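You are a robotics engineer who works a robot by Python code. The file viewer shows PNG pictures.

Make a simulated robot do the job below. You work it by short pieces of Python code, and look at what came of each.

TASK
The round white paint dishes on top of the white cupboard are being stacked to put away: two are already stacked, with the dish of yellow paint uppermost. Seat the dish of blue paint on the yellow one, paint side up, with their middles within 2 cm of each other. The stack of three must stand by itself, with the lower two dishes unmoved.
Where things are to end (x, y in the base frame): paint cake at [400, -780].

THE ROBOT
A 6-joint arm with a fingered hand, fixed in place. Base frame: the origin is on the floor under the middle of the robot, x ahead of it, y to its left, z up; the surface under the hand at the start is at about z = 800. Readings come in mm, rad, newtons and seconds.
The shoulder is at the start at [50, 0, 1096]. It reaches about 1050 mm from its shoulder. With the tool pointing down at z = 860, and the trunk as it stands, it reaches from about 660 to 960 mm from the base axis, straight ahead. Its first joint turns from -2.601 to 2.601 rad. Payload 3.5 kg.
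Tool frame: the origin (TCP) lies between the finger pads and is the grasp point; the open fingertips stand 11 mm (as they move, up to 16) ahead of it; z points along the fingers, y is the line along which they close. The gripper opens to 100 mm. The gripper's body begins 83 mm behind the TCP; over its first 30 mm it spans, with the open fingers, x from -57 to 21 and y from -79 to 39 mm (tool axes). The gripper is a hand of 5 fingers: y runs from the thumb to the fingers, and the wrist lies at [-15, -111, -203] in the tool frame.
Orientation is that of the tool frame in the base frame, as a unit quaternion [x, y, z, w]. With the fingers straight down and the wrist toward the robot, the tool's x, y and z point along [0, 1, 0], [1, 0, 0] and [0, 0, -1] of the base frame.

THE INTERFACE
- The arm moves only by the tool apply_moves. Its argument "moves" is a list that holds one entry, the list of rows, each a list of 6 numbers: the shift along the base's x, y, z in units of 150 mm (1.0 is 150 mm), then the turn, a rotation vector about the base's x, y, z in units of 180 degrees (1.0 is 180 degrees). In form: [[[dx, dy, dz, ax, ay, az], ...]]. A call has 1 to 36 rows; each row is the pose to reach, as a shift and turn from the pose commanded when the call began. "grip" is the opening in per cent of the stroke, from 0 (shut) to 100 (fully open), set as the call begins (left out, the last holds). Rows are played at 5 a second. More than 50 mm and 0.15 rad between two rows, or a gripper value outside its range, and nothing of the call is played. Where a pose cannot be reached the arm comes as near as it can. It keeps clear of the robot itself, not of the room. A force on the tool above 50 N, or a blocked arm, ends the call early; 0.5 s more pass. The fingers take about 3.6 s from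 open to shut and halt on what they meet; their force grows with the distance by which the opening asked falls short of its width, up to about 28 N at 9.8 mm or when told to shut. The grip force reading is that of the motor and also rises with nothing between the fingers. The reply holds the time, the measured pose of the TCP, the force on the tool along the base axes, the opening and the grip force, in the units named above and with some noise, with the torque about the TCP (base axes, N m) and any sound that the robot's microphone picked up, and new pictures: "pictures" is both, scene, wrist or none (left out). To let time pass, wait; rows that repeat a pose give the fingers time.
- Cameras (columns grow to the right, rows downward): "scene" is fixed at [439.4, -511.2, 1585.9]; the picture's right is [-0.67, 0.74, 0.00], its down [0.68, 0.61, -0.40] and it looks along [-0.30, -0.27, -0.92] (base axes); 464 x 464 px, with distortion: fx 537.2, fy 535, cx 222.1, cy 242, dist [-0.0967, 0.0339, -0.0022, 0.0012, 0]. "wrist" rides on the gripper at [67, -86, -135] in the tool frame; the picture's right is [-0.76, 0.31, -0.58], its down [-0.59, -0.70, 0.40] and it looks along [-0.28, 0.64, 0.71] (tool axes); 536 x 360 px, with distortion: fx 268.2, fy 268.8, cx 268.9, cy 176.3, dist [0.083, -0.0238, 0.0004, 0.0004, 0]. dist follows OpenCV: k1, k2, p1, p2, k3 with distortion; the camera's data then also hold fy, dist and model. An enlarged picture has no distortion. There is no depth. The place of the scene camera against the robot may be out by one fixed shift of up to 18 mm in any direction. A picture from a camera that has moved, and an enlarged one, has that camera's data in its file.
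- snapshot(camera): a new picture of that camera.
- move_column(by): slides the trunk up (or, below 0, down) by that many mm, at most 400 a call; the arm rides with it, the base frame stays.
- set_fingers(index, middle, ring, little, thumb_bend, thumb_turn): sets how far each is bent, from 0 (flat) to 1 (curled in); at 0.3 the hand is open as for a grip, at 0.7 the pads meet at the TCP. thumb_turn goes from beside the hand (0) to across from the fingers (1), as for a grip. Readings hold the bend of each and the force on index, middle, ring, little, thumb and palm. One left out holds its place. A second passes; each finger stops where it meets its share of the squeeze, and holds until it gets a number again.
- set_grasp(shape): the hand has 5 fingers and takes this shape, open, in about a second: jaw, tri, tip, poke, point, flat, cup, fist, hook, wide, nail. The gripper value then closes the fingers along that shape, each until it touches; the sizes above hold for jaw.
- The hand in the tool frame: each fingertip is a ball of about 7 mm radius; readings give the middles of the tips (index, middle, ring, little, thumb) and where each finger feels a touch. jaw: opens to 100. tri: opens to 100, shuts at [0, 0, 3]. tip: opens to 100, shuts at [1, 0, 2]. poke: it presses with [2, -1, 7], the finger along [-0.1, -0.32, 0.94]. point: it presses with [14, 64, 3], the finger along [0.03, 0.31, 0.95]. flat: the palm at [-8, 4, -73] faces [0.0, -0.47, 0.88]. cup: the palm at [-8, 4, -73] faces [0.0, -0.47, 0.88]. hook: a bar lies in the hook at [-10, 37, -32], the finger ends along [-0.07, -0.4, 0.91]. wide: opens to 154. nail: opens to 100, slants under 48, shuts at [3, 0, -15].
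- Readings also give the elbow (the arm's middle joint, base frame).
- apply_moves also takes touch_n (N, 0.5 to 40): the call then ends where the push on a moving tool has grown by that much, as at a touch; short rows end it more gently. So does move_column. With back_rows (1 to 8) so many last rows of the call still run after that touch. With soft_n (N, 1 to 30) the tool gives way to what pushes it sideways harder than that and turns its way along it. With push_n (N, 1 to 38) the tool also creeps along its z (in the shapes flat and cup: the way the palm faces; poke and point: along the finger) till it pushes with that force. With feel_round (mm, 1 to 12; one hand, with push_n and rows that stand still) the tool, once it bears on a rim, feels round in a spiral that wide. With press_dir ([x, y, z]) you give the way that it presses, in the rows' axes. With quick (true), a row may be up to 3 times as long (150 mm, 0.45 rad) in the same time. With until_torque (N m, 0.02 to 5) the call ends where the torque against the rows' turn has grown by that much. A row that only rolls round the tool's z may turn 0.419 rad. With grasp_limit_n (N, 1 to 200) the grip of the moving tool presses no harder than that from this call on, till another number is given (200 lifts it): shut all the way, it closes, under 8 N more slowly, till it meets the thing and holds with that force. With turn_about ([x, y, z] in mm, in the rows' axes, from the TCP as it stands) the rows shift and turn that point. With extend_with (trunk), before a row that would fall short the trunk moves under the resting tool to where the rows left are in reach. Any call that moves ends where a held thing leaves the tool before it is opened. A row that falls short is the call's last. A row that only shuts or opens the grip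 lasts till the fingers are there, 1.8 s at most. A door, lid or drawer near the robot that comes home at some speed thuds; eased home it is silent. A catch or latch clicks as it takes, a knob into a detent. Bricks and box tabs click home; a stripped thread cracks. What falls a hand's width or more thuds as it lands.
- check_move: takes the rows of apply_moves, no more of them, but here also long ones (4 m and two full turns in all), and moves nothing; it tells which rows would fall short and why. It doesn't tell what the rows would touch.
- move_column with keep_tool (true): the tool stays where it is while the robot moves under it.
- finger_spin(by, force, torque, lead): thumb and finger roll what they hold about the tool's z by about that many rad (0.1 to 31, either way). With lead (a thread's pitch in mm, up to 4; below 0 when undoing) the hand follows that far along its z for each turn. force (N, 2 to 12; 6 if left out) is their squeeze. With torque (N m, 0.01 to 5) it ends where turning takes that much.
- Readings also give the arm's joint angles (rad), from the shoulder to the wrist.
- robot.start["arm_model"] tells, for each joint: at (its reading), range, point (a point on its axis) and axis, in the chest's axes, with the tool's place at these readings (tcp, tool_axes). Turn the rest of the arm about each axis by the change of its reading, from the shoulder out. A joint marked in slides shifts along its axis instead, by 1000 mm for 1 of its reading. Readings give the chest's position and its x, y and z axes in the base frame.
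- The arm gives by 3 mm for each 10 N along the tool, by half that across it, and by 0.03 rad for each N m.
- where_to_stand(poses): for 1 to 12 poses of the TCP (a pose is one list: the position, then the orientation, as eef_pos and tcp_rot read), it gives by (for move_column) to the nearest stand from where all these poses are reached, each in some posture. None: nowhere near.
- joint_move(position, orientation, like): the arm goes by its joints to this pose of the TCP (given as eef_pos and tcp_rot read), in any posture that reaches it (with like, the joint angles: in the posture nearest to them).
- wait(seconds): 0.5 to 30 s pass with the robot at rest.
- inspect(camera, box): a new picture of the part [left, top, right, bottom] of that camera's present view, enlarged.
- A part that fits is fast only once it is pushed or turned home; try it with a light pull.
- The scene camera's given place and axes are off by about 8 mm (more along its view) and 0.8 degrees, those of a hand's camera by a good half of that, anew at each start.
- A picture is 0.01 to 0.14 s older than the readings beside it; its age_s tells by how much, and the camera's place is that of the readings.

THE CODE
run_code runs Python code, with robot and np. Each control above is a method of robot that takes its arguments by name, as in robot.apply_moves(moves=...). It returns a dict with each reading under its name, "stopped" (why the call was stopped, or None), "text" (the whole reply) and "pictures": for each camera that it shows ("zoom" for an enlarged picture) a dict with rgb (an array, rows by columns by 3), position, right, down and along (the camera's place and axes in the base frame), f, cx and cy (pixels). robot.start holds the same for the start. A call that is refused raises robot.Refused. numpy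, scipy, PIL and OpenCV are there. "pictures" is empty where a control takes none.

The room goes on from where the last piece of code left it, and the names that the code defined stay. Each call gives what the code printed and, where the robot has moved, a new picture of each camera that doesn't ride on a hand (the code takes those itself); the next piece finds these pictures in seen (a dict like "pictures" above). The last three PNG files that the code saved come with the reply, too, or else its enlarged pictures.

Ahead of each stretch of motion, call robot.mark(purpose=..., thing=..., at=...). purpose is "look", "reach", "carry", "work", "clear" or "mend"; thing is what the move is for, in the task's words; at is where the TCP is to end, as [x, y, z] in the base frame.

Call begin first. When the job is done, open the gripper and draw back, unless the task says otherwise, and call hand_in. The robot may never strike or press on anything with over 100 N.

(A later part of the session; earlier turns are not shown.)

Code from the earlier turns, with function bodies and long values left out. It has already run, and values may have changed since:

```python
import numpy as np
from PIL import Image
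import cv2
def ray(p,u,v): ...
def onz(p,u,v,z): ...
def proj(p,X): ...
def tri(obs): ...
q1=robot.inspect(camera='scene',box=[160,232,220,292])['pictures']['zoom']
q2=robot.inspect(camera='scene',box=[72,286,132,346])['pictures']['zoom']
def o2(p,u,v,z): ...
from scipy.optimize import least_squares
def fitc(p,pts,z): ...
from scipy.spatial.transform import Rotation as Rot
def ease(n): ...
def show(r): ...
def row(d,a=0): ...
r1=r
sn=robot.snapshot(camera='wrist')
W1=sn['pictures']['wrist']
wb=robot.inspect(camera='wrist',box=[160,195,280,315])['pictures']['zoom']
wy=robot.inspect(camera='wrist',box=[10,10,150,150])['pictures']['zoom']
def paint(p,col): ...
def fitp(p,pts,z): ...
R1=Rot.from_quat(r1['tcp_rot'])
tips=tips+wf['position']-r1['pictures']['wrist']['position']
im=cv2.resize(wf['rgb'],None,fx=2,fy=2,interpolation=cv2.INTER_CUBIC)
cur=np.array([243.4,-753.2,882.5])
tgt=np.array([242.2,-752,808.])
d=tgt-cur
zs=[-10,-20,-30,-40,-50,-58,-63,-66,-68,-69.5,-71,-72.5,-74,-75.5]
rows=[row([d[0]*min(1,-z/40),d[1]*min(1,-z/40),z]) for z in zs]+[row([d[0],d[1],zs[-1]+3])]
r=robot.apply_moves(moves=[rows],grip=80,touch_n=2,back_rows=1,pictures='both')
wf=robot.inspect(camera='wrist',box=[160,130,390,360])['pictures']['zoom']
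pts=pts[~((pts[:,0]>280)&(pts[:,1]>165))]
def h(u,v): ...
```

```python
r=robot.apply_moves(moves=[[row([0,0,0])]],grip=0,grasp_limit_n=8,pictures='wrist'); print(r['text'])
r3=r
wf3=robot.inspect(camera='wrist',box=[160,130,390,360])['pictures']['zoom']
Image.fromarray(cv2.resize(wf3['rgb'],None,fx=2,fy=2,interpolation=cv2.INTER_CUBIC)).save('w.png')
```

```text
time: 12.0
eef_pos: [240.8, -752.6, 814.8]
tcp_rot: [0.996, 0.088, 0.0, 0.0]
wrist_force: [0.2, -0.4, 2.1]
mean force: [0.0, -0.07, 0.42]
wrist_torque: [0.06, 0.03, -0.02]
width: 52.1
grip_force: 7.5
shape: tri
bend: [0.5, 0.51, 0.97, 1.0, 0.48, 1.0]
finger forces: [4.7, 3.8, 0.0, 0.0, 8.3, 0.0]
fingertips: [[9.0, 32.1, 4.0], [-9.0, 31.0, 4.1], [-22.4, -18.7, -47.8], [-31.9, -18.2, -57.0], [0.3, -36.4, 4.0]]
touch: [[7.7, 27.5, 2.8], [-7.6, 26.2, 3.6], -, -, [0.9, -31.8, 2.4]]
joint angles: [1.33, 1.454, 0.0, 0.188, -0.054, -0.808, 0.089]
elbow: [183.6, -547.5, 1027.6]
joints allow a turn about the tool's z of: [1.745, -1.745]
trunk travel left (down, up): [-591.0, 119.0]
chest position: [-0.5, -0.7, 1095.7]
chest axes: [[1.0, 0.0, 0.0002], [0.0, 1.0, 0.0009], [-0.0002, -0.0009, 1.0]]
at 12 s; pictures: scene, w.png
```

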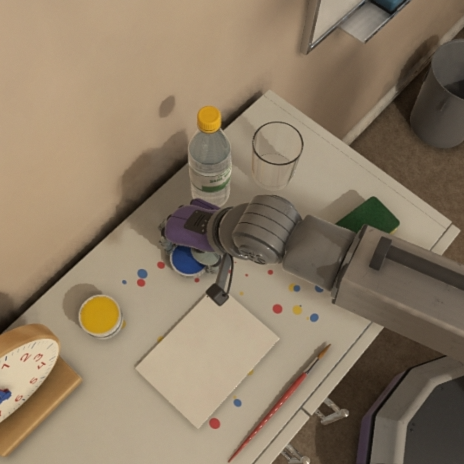

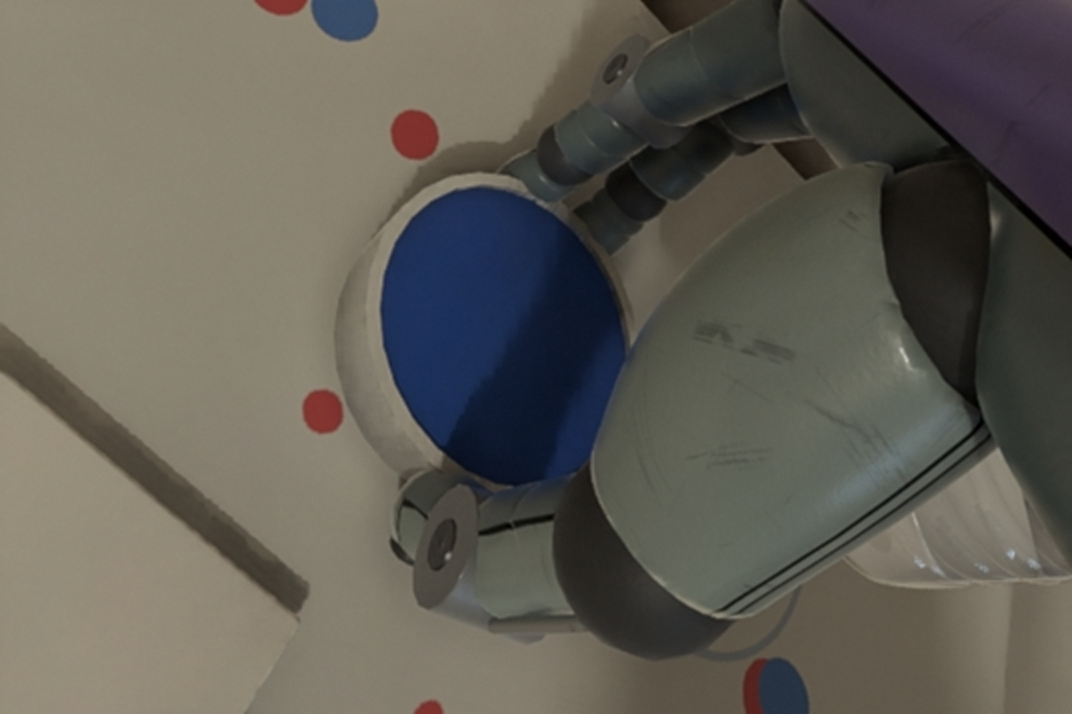

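```python
robot.mark(purpose='carry',thing='dish of blue paint',at=[403,-784,844])
cur=np.array([241.7,-752.6,814.2]); tgt=np.array([403,-784,866.]); d=tgt-cur
P=[np.zeros(3),np.array([0,0,62.]),np.array([d[0]*.6,d[1]*.6,72]),d]
rows=[row((1-t)**3*P[0]+3*(1-t)**2*t*P[1]+3*(1-t)*t*t*P[2]+t**3*P[3]) for t in ease(14)]
r=robot.apply_moves(moves=[rows],pictures='wrist'); print(r['text']); r4=r
wf4=robot.inspect(camera='wrist',box=[160,130,390,360])['pictures']['zoom']
Image.fromarray(cv2.resize(wf4['rgb'],None,fx=2,fy=2,interpolation=cv2.INTER_CUBIC)).save('w.png')
wg4=robot.inspect(camera='wrist',box=[190,170,310,290])['pictures']['zoom']
Image.fromarray(cv2.resize(np.clip(wg4['rgb']*1.6,0,255).astype(np.uint8),None,fx=2,fy=2,interpolation=cv2.INTER_CUBIC)).save('a.png')
s4=robot.inspect(camera='scene',box=[40,255,160,375])['pictures']['zoom']
Image.fromarray(cv2.resize(s4['rgb'],None,fx=2,fy=2,interpolation=cv2.INTER_CUBIC)).save('b.png')
```

```text
time: 15.9
eef_pos: [401.5, -785.1, 867.5]
tcp_rot: [0.996, 0.088, 0.0, 0.001]
wrist_force: [0.6, 0.4, -0.6]
wrist_torque: [-0.02, -0.01, -0.02]
width: 52.1
grip_force: 7.7
shape: tri
bend: [0.5, 0.51, 1.0, 1.0, 0.49, 1.0]
finger forces: [5.2, 3.6, 0.1, 0.1, 8.8, 0.0]
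fingertips: [[9.0, 32.1, 4.0], [-9.0, 31.0, 4.1], [-23.1, -19.9, -54.8], [-32.1, -17.9, -63.6], [0.3, -36.4, 4.0]]
touch: [[8.8, 27.5, 2.9], [-8.7, 26.4, 3.4], -, -, [1.4, -32.2, 3.0]]
joint angles: [1.133, 1.538, 0.0, 0.267, -0.199, -0.916, 0.333]
elbow: [323.7, -586.9, 1072.7]
joints allow a turn about the tool's z of: [0.873, -1.222]
trunk travel left (down, up): [-591.0, 119.0]
chest position: [0.0, -0.9, 1095.7]
chest axes: [[1.0, 0.0, -0.0002], [0.0, 1.0, 0.0011], [0.0002, -0.0011, 1.0]]
at 16 s; pictures: scene, w.png, a.png, b.png
```

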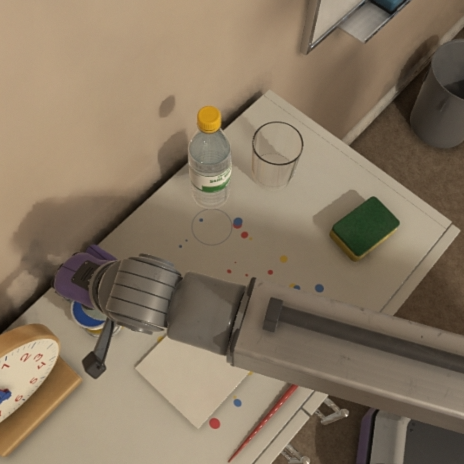

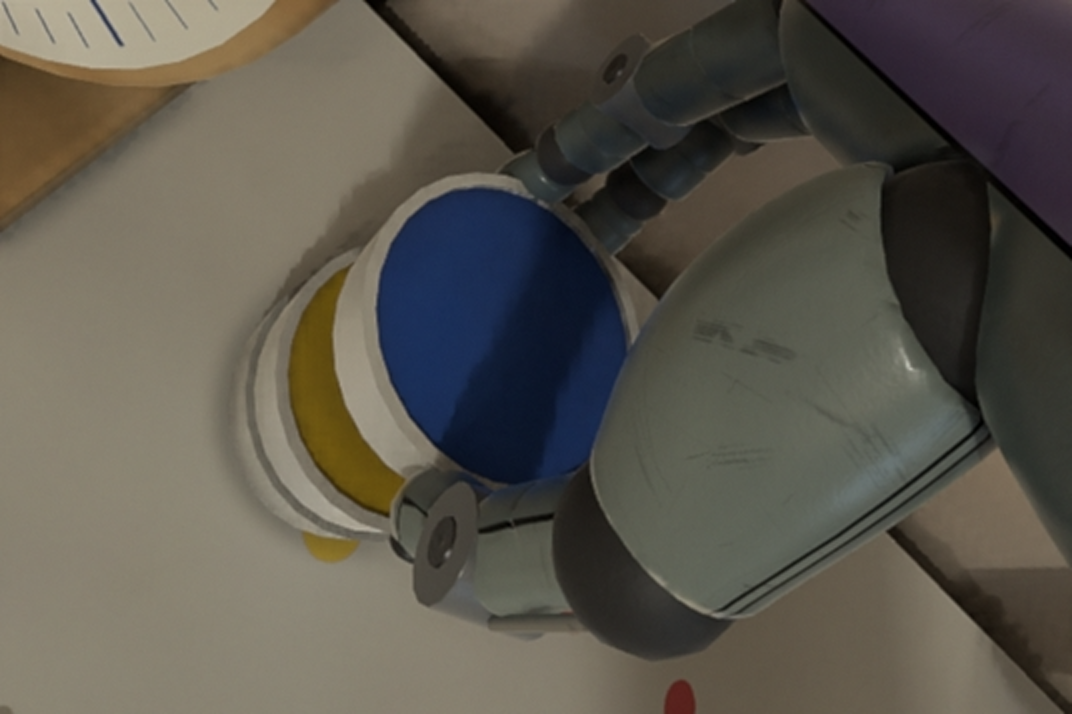

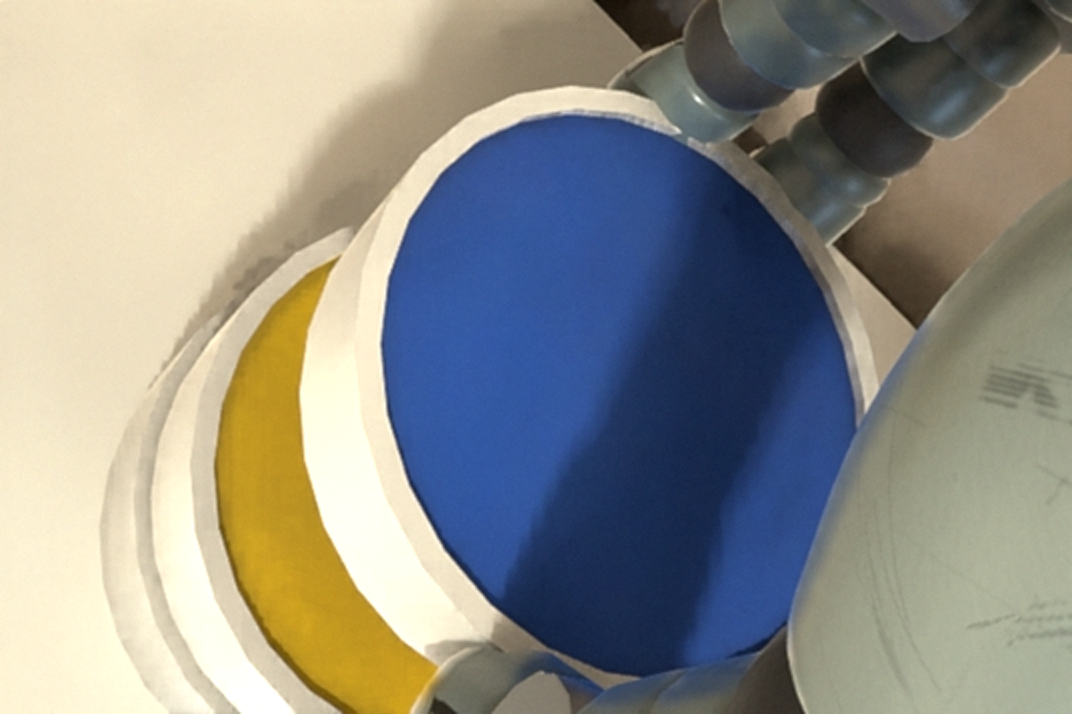

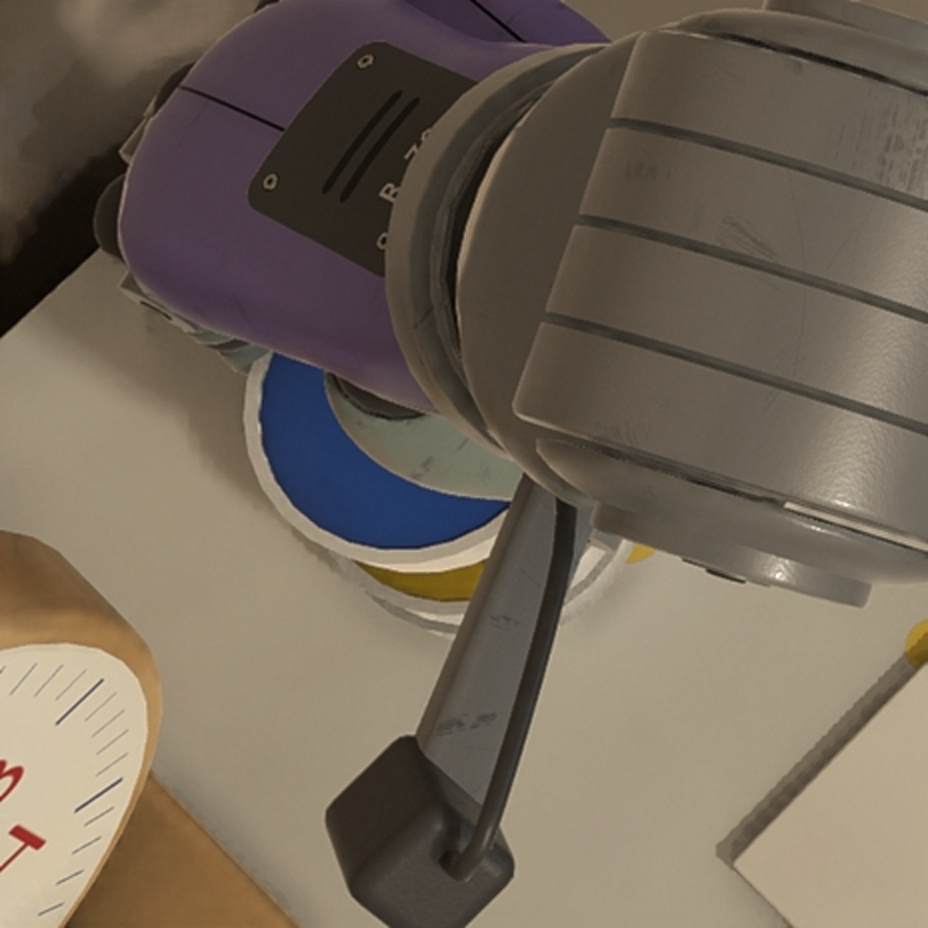

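```python
def fitr(p,pts,z,R=None):
    P=np.array([onz(p,u,v,z)[:2] for u,v in pts])
    if R is None:
        r=least_squares(lambda x:np.linalg.norm(P-x[:2],axis=1)-x[2],[402,-783,28],loss='soft_l1',f_scale=.3)
    else:
        r=least_squares(lambda x:np.linalg.norm(P-x[:2],axis=1)-R,[402,-783],loss='soft_l1',f_scale=.3)
    return r.x.round(1),r.fun.std().round(2)
pb=paint(wf4,'b'); pb=pb[~((pb[:,0]>280)&(pb[:,1]>165))&(pb[:,1]<236)]
for z in (867,870,873): print('wrist blue',z,fitr(wf4,pb,z))
py=paint(wf4,'y'); py=np.array([[py[py[:,1]==v][:,0].min(),v] for v in np.unique(py[:,1])])[2:-2]
for z in (830,833,836,839): print('wrist yellow',z,fitr(wf4,py,z),fitr(wf4,py,z,28))
# foot of the blue dish, and lower rim
foot=[h(*x) for x in [(308,330),(300,390),(304,455),(322,525),(354,587),(398,638)]]
rim=[h(*x) for x in [(575,86),(520,93),(470,116),(420,155),(380,220),(358,300),(360,400),(380,480),(420,560),(470,620),(835,262),(870,350),(780,185)]]
for z in (867,870,873): print('blue rim',z,fitr(wg4,rim,z))
for z in (850,853,856): print('blue foot',z,fitr(wg4,foot,z),fitr(wg4,foot,z,29))
sb=paint(s4,'b'); 
sb=np.array([[u,sb[sb[:,0]==u][:,1].max()] for u in np.unique(sb[:,0])][:-10]+[[sb[sb[:,1]==v][:,0].min(),v] for v in np.unique(sb[:,1])][3:])
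for z in (863,866,869): print('scene blue',z,fitr(s4,sb,z),fitr(s4,sb,z,28))
for z in (827,830,833): print('scene yellow',z,fitp(q2,paint(q2,'y'),z))
```

```text
wrist blue 867 (array([ 399.9, -784.7,   29.2]), np.float64(0.24))
wrist blue 870 (array([ 401. , -782.7,   28.5]), np.float64(0.24))
wrist blue 873 (array([ 402.2, -780.6,   27.9]), np.float64(0.23))
wrist yellow 830 (array([ 399.3, -781.8,   29.3]), np.float64(0.12)) (array([ 400.4, -780.7]), np.float64(0.24))
wrist yellow 833 (array([ 400.3, -780.2,   28.8]), np.float64(0.11)) (array([ 400.9, -779.5]), np.float64(0.17))
wrist yellow 836 (array([ 401.2, -778.6,   28.3]), np.float64(0.11)) (array([ 401.4, -778.3]), np.float64(0.12))
wrist yellow 839 (array([ 402.1, -777. ,   27.8]), np.float64(0.11)) (array([ 401.9, -777.2]), np.float64(0.11))
blue rim 867 (array([ 399. , -785.4,   33.3]), np.float64(0.23))
blue rim 870 (array([ 400.2, -783.3,   32.6]), np.float64(0.22))
blue rim 873 (array([ 401.4, -781.2,   31.9]), np.float64(0.22))
blue foot 850 (array([ 399.9, -784. ,   30. ]), np.float64(0.06)) (array([ 400.5, -783.1]), np.float64(0.09))
blue foot 853 (array([ 400.9, -782.2,   29.4]), np.float64(0.06)) (array([ 401.1, -781.8]), np.float64(0.06))
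blue foot 856 (array([ 401.9, -780.3,   28.8]), np.float64(0.05)) (array([ 401.8, -780.5]), np.float64(0.06))
scene blue 863 (array([ 402.8, -789.5,   27.8]), np.float64(0.12)) (array([ 402.5, -789.5]), np.float64(0.13))
scene blue 866 (array([ 403. , -788.4,   27.7]), np.float64(0.12)) (array([ 402.6, -788.4]), np.float64(0.14))
scene blue 869 (array([ 403.1, -787.2,   27.5]), np.float64(0.12)) (array([ 402.6, -787.3]), np.float64(0.16))
scene yellow 827 (array([ 401.8, -787. ,   28.1]), np.float64(0.09))
scene yellow 830 (array([ 402. , -785.9,   28. ]), np.float64(0.09))
scene yellow 833 (array([ 402.1, -784.9,   27.9]), np.float64(0.09))
at 16 s; pictures: none, as the robot has not moved
```

```python
robot.mark(purpose='carry',thing='dish of blue paint',at=[402,-781,849])
zs=[-3,-6,-9,-11.5,-13,-14,-15,-16,-17,-18,-19,-20,-21,-22,-23,-24,-25]
rows=[row([-0.3*min(1,-z/9),3.5*min(1,-z/9),z]) for z in zs]
r=robot.apply_moves(moves=[rows],touch_n=2,pictures='wrist'); print(r['text']); r5=r
wf5=robot.inspect(camera='wrist',box=[180,160,330,310])['pictures']['zoom']
Image.fromarray(cv2.resize(np.clip(wf5['rgb']*1.4,0,255).astype(np.uint8),None,fx=2,fy=2,interpolation=cv2.INTER_CUBIC)).save('w.png')
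s5=robot.inspect(camera='scene',box=[60,275,140,355])['pictures']['zoom']
Image.fromarray(cv2.resize(s5['rgb'],None,fx=2,fy=2,interpolation=cv2.INTER_CUBIC)).save('b.png')
```

```text
time: 19.0
eef_pos: [402.1, -779.9, 847.7]
tcp_rot: [0.996, 0.088, 0.0, 0.001]
wrist_force: [0.5, 0.4, 1.1]
wrist_torque: [0.06, -0.06, 0.03]
width: 51.8
grip_force: 7.9
shape: tri
bend: [0.49, 0.51, 1.0, 1.0, 0.49, 1.0]
finger forces: [5.4, 3.8, 0.0, 0.0, 9.5, 0.0]
fingertips: [[9.0, 32.1, 4.0], [-9.0, 31.0, 4.1], [-23.6, -18.4, -54.4], [-31.9, -15.5, -62.3], [-0.1, -37.2, 3.0]]
touch: [[8.6, 28.1, 3.4], [-8.1, 25.8, 4.5], -, -, [1.2, -31.2, 3.2]]
joint angles: [1.129, 1.511, 0.0, 0.265, -0.206, -0.89, 0.344]
elbow: [325.0, -580.5, 1059.8]
joints allow a turn about the tool's z of: [0.873, -1.222]
trunk travel left (down, up): [-591.0, 119.0]
chest position: [0.0, -0.8, 1095.7]
chest axes: [[1.0, 0.0, -0.0001], [0.0, 1.0, 0.001], [0.0001, -0.001, 1.0]]
stopped in row 13: the force on the tool changed by as much as was asked; the commanded pose now lies on the row's line, as far along as the tool got
at 19 s; pictures: scene, w.png, b.png
```

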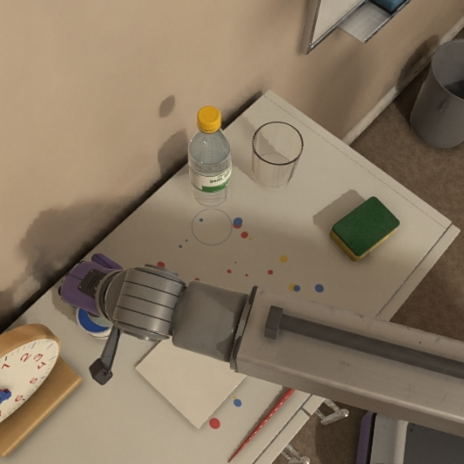

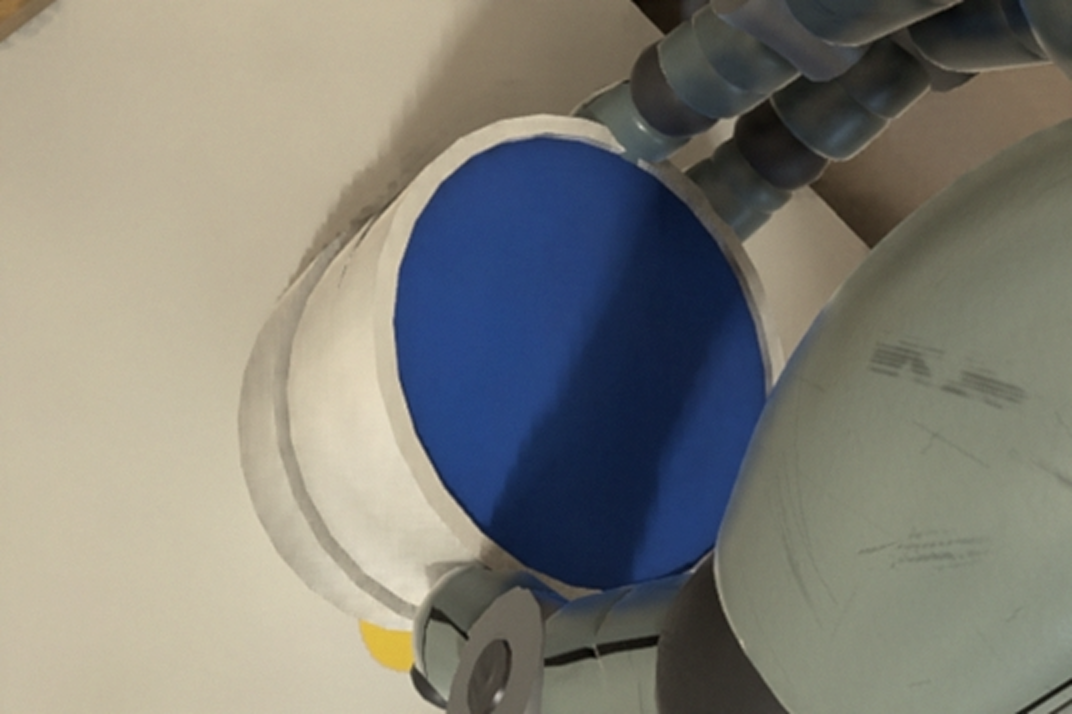

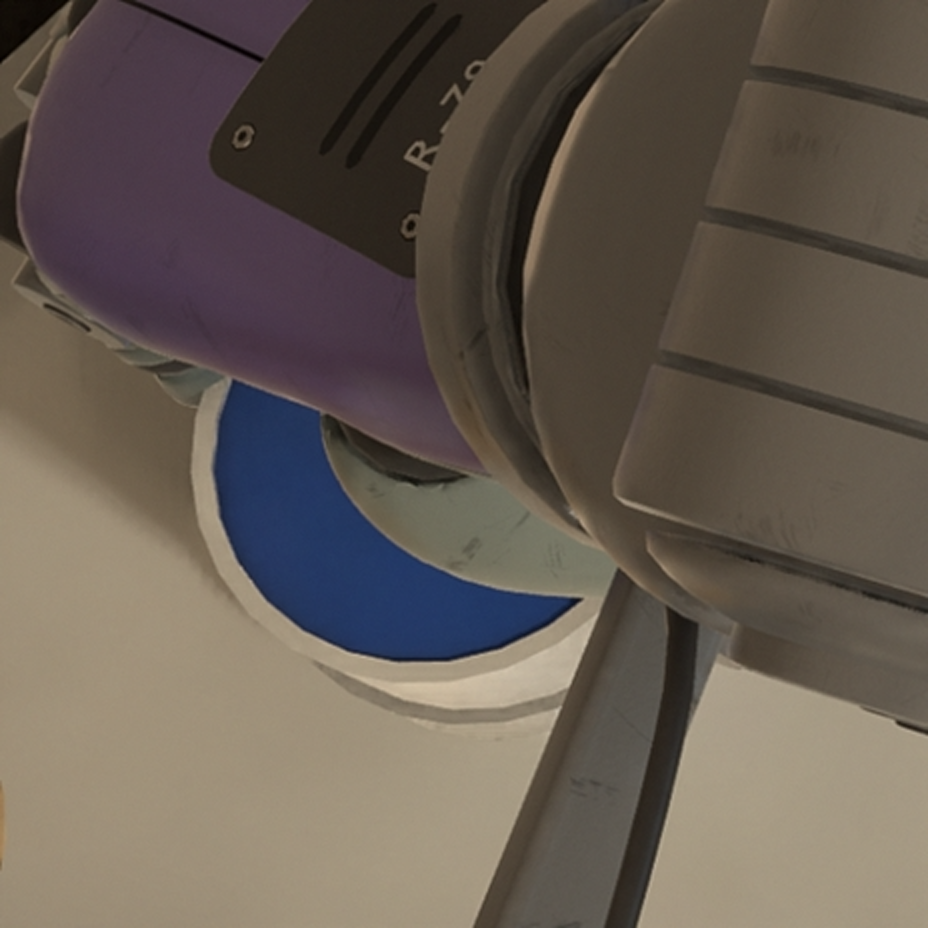

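```python
robot.mark(purpose='clear',thing='dish of blue paint',at=[340,-690,960])
r=robot.apply_moves(moves=[[row([0,0,0])]],grip=84); show(r)
assert r['width']>76 and max(r['finger forces'])<1
d=np.array([-62,90,112.])
P=[np.zeros(3),np.array([0,0,75.]),np.array([-10,20,105.]),d]
rows=[row((1-t)**3*P[0]+3*(1-t)**2*t*P[1]+3*(1-t)*t*t*P[2]+t**3*P[3]) for t in ease(11)]
r=robot.apply_moves(moves=[rows],pictures='wrist'); show(r); W6=r['pictures']['wrist']
Image.fromarray(W6['rgb']).resize((1072,720),Image.LANCZOS).save('w.png')
u,v=proj(W6,[402,-780,830])[0]; print(u,v)
q6=robot.inspect(camera='scene',box=[72,286,132,346])['pictures']['zoom']
Image.fromarray(np.clip((q6['rgb'].astype(float)-50)*1.6,0,255).astype(np.uint8)).resize((928,928),Image.LANCZOS).save('b.png')
w6=robot.inspect(camera='wrist',box=[int(u-55),int(v-55),int(u+55),min(360,int(v+55))])['pictures']['zoom']
Image.fromarray(cv2.resize(w6['rgb'],None,fx=2,fy=2,interpolation=cv2.INTER_CUBIC)).save('a.png')
print('blue',fitp(q6,paint(q6,'b'),846.5),'yellow before',fitp(q2,paint(q2,'y'),830))
```

```text
stopped None
time 21.0
eef_pos [401.8, -781.0, 848.0]
tcp_rot [0.996, 0.088, 0.0, 0.001]
wrist_force [0.1, 0.2, 0.3]
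wrist_torque [-0.01, 0.0, -0.02]
width 85.0
grip_force 0.1
finger forces [0.0, 0.0, 0.0, 0.0, 0.0, 0.0]
fingertips [[8.5, 48.5, 2.6], [-8.6, 49.2, 3.5], [-23.6, -17.1, -40.5], [-32.3, -15.5, -49.3], [0.5, -49.7, 3.0]]
joint angles [1.129, 1.511, 0.0, 0.265, -0.206, -0.89, 0.344]
elbow [326.7, -583.4, 1055.8]
stopped None
time 23.6
eef_pos [339.3, -689.3, 959.8]
tcp_rot [0.996, 0.088, 0.0, 0.002]
wrist_force [-0.1, 1.0, 0.7]
wrist_torque [-0.02, 0.03, 0.04]
width 85.0
grip_force 0.0
finger forces [0.1, 0.1, 0.0, 0.0, 0.1, 0.1]
fingertips [[8.5, 48.5, 2.6], [-8.6, 49.2, 3.5], [-23.6, -17.1, -40.5], [-33.0, -15.7, -49.1], [0.5, -49.7, 3.0]]
joint angles [1.157, 1.676, 0.0, 0.159, -0.166, -1.045, 0.274]
elbow [266.4, -491.3, 1151.7]
200.08796753865016 166.2953770893839
blue (array([ 403.2, -784.4,   27.9]), np.float64(0.1)) yellow before (array([ 402. , -785.9,   28. ]), np.float64(0.09))
at 24 s; pictures: scene, w.png, b.png, a.png
```

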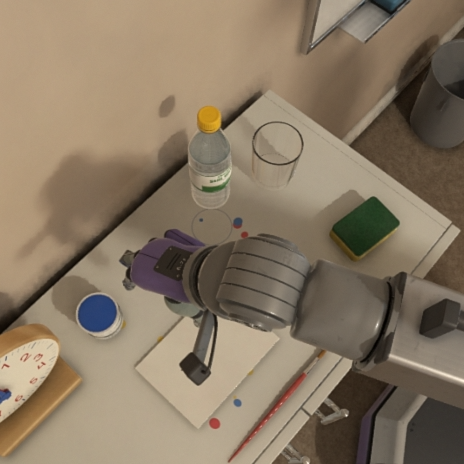

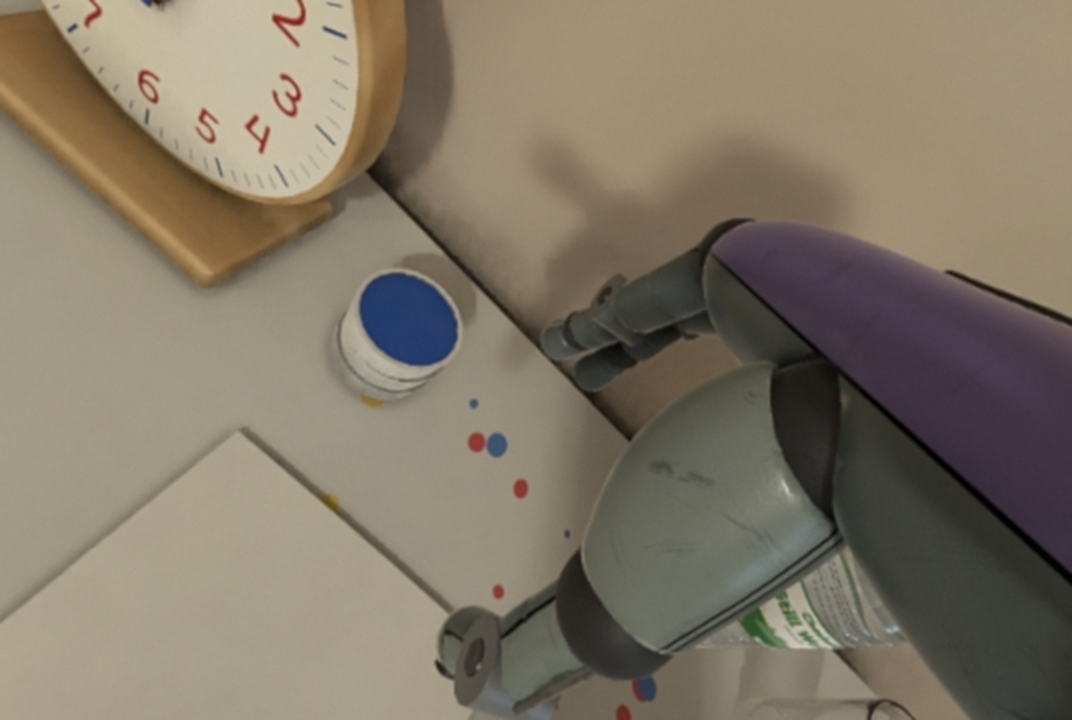

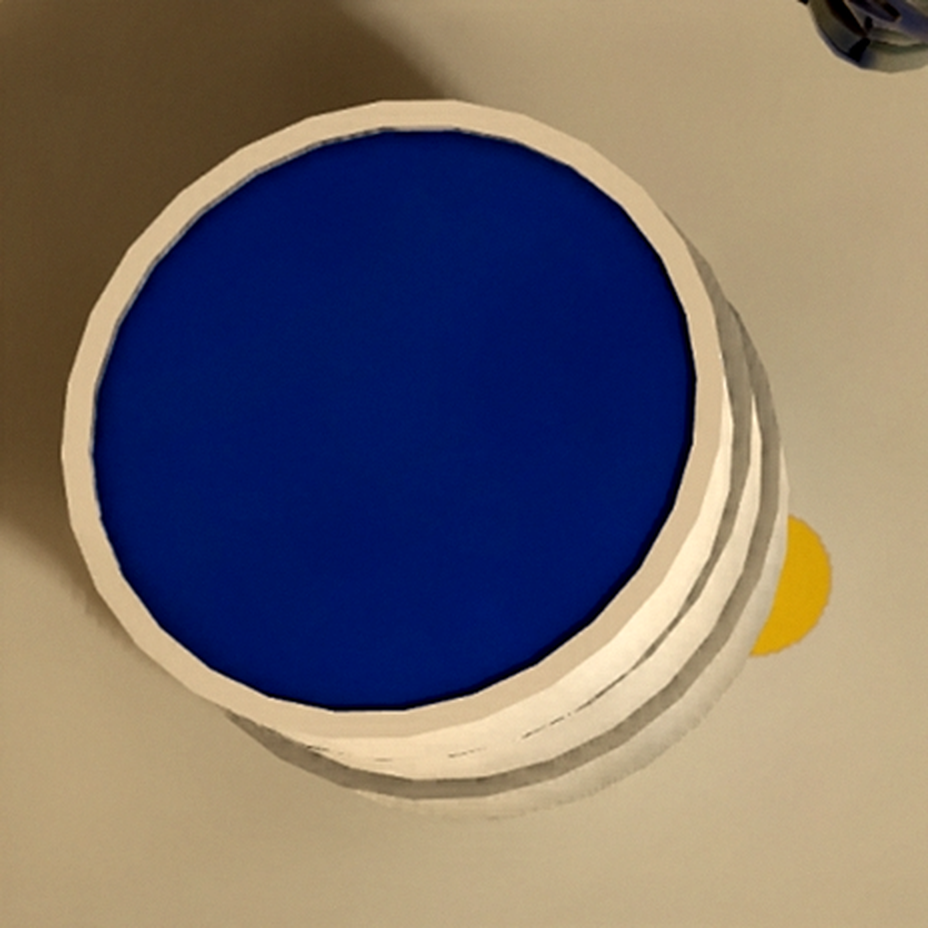

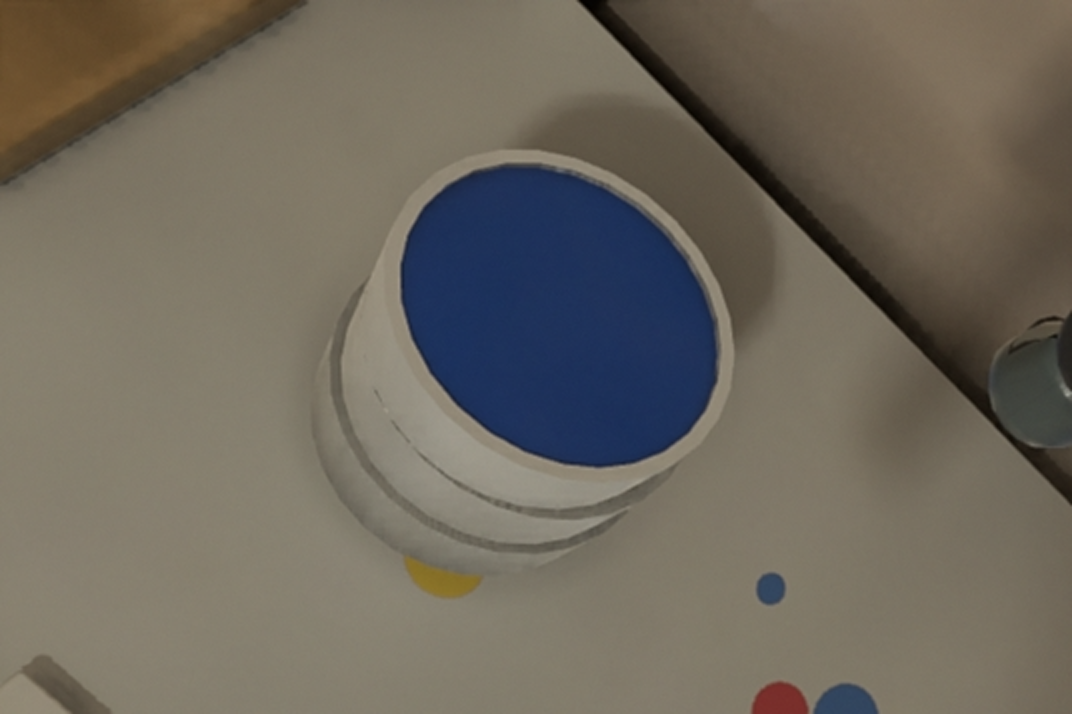

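Request:
hand_in()

```text
Handed in.
```

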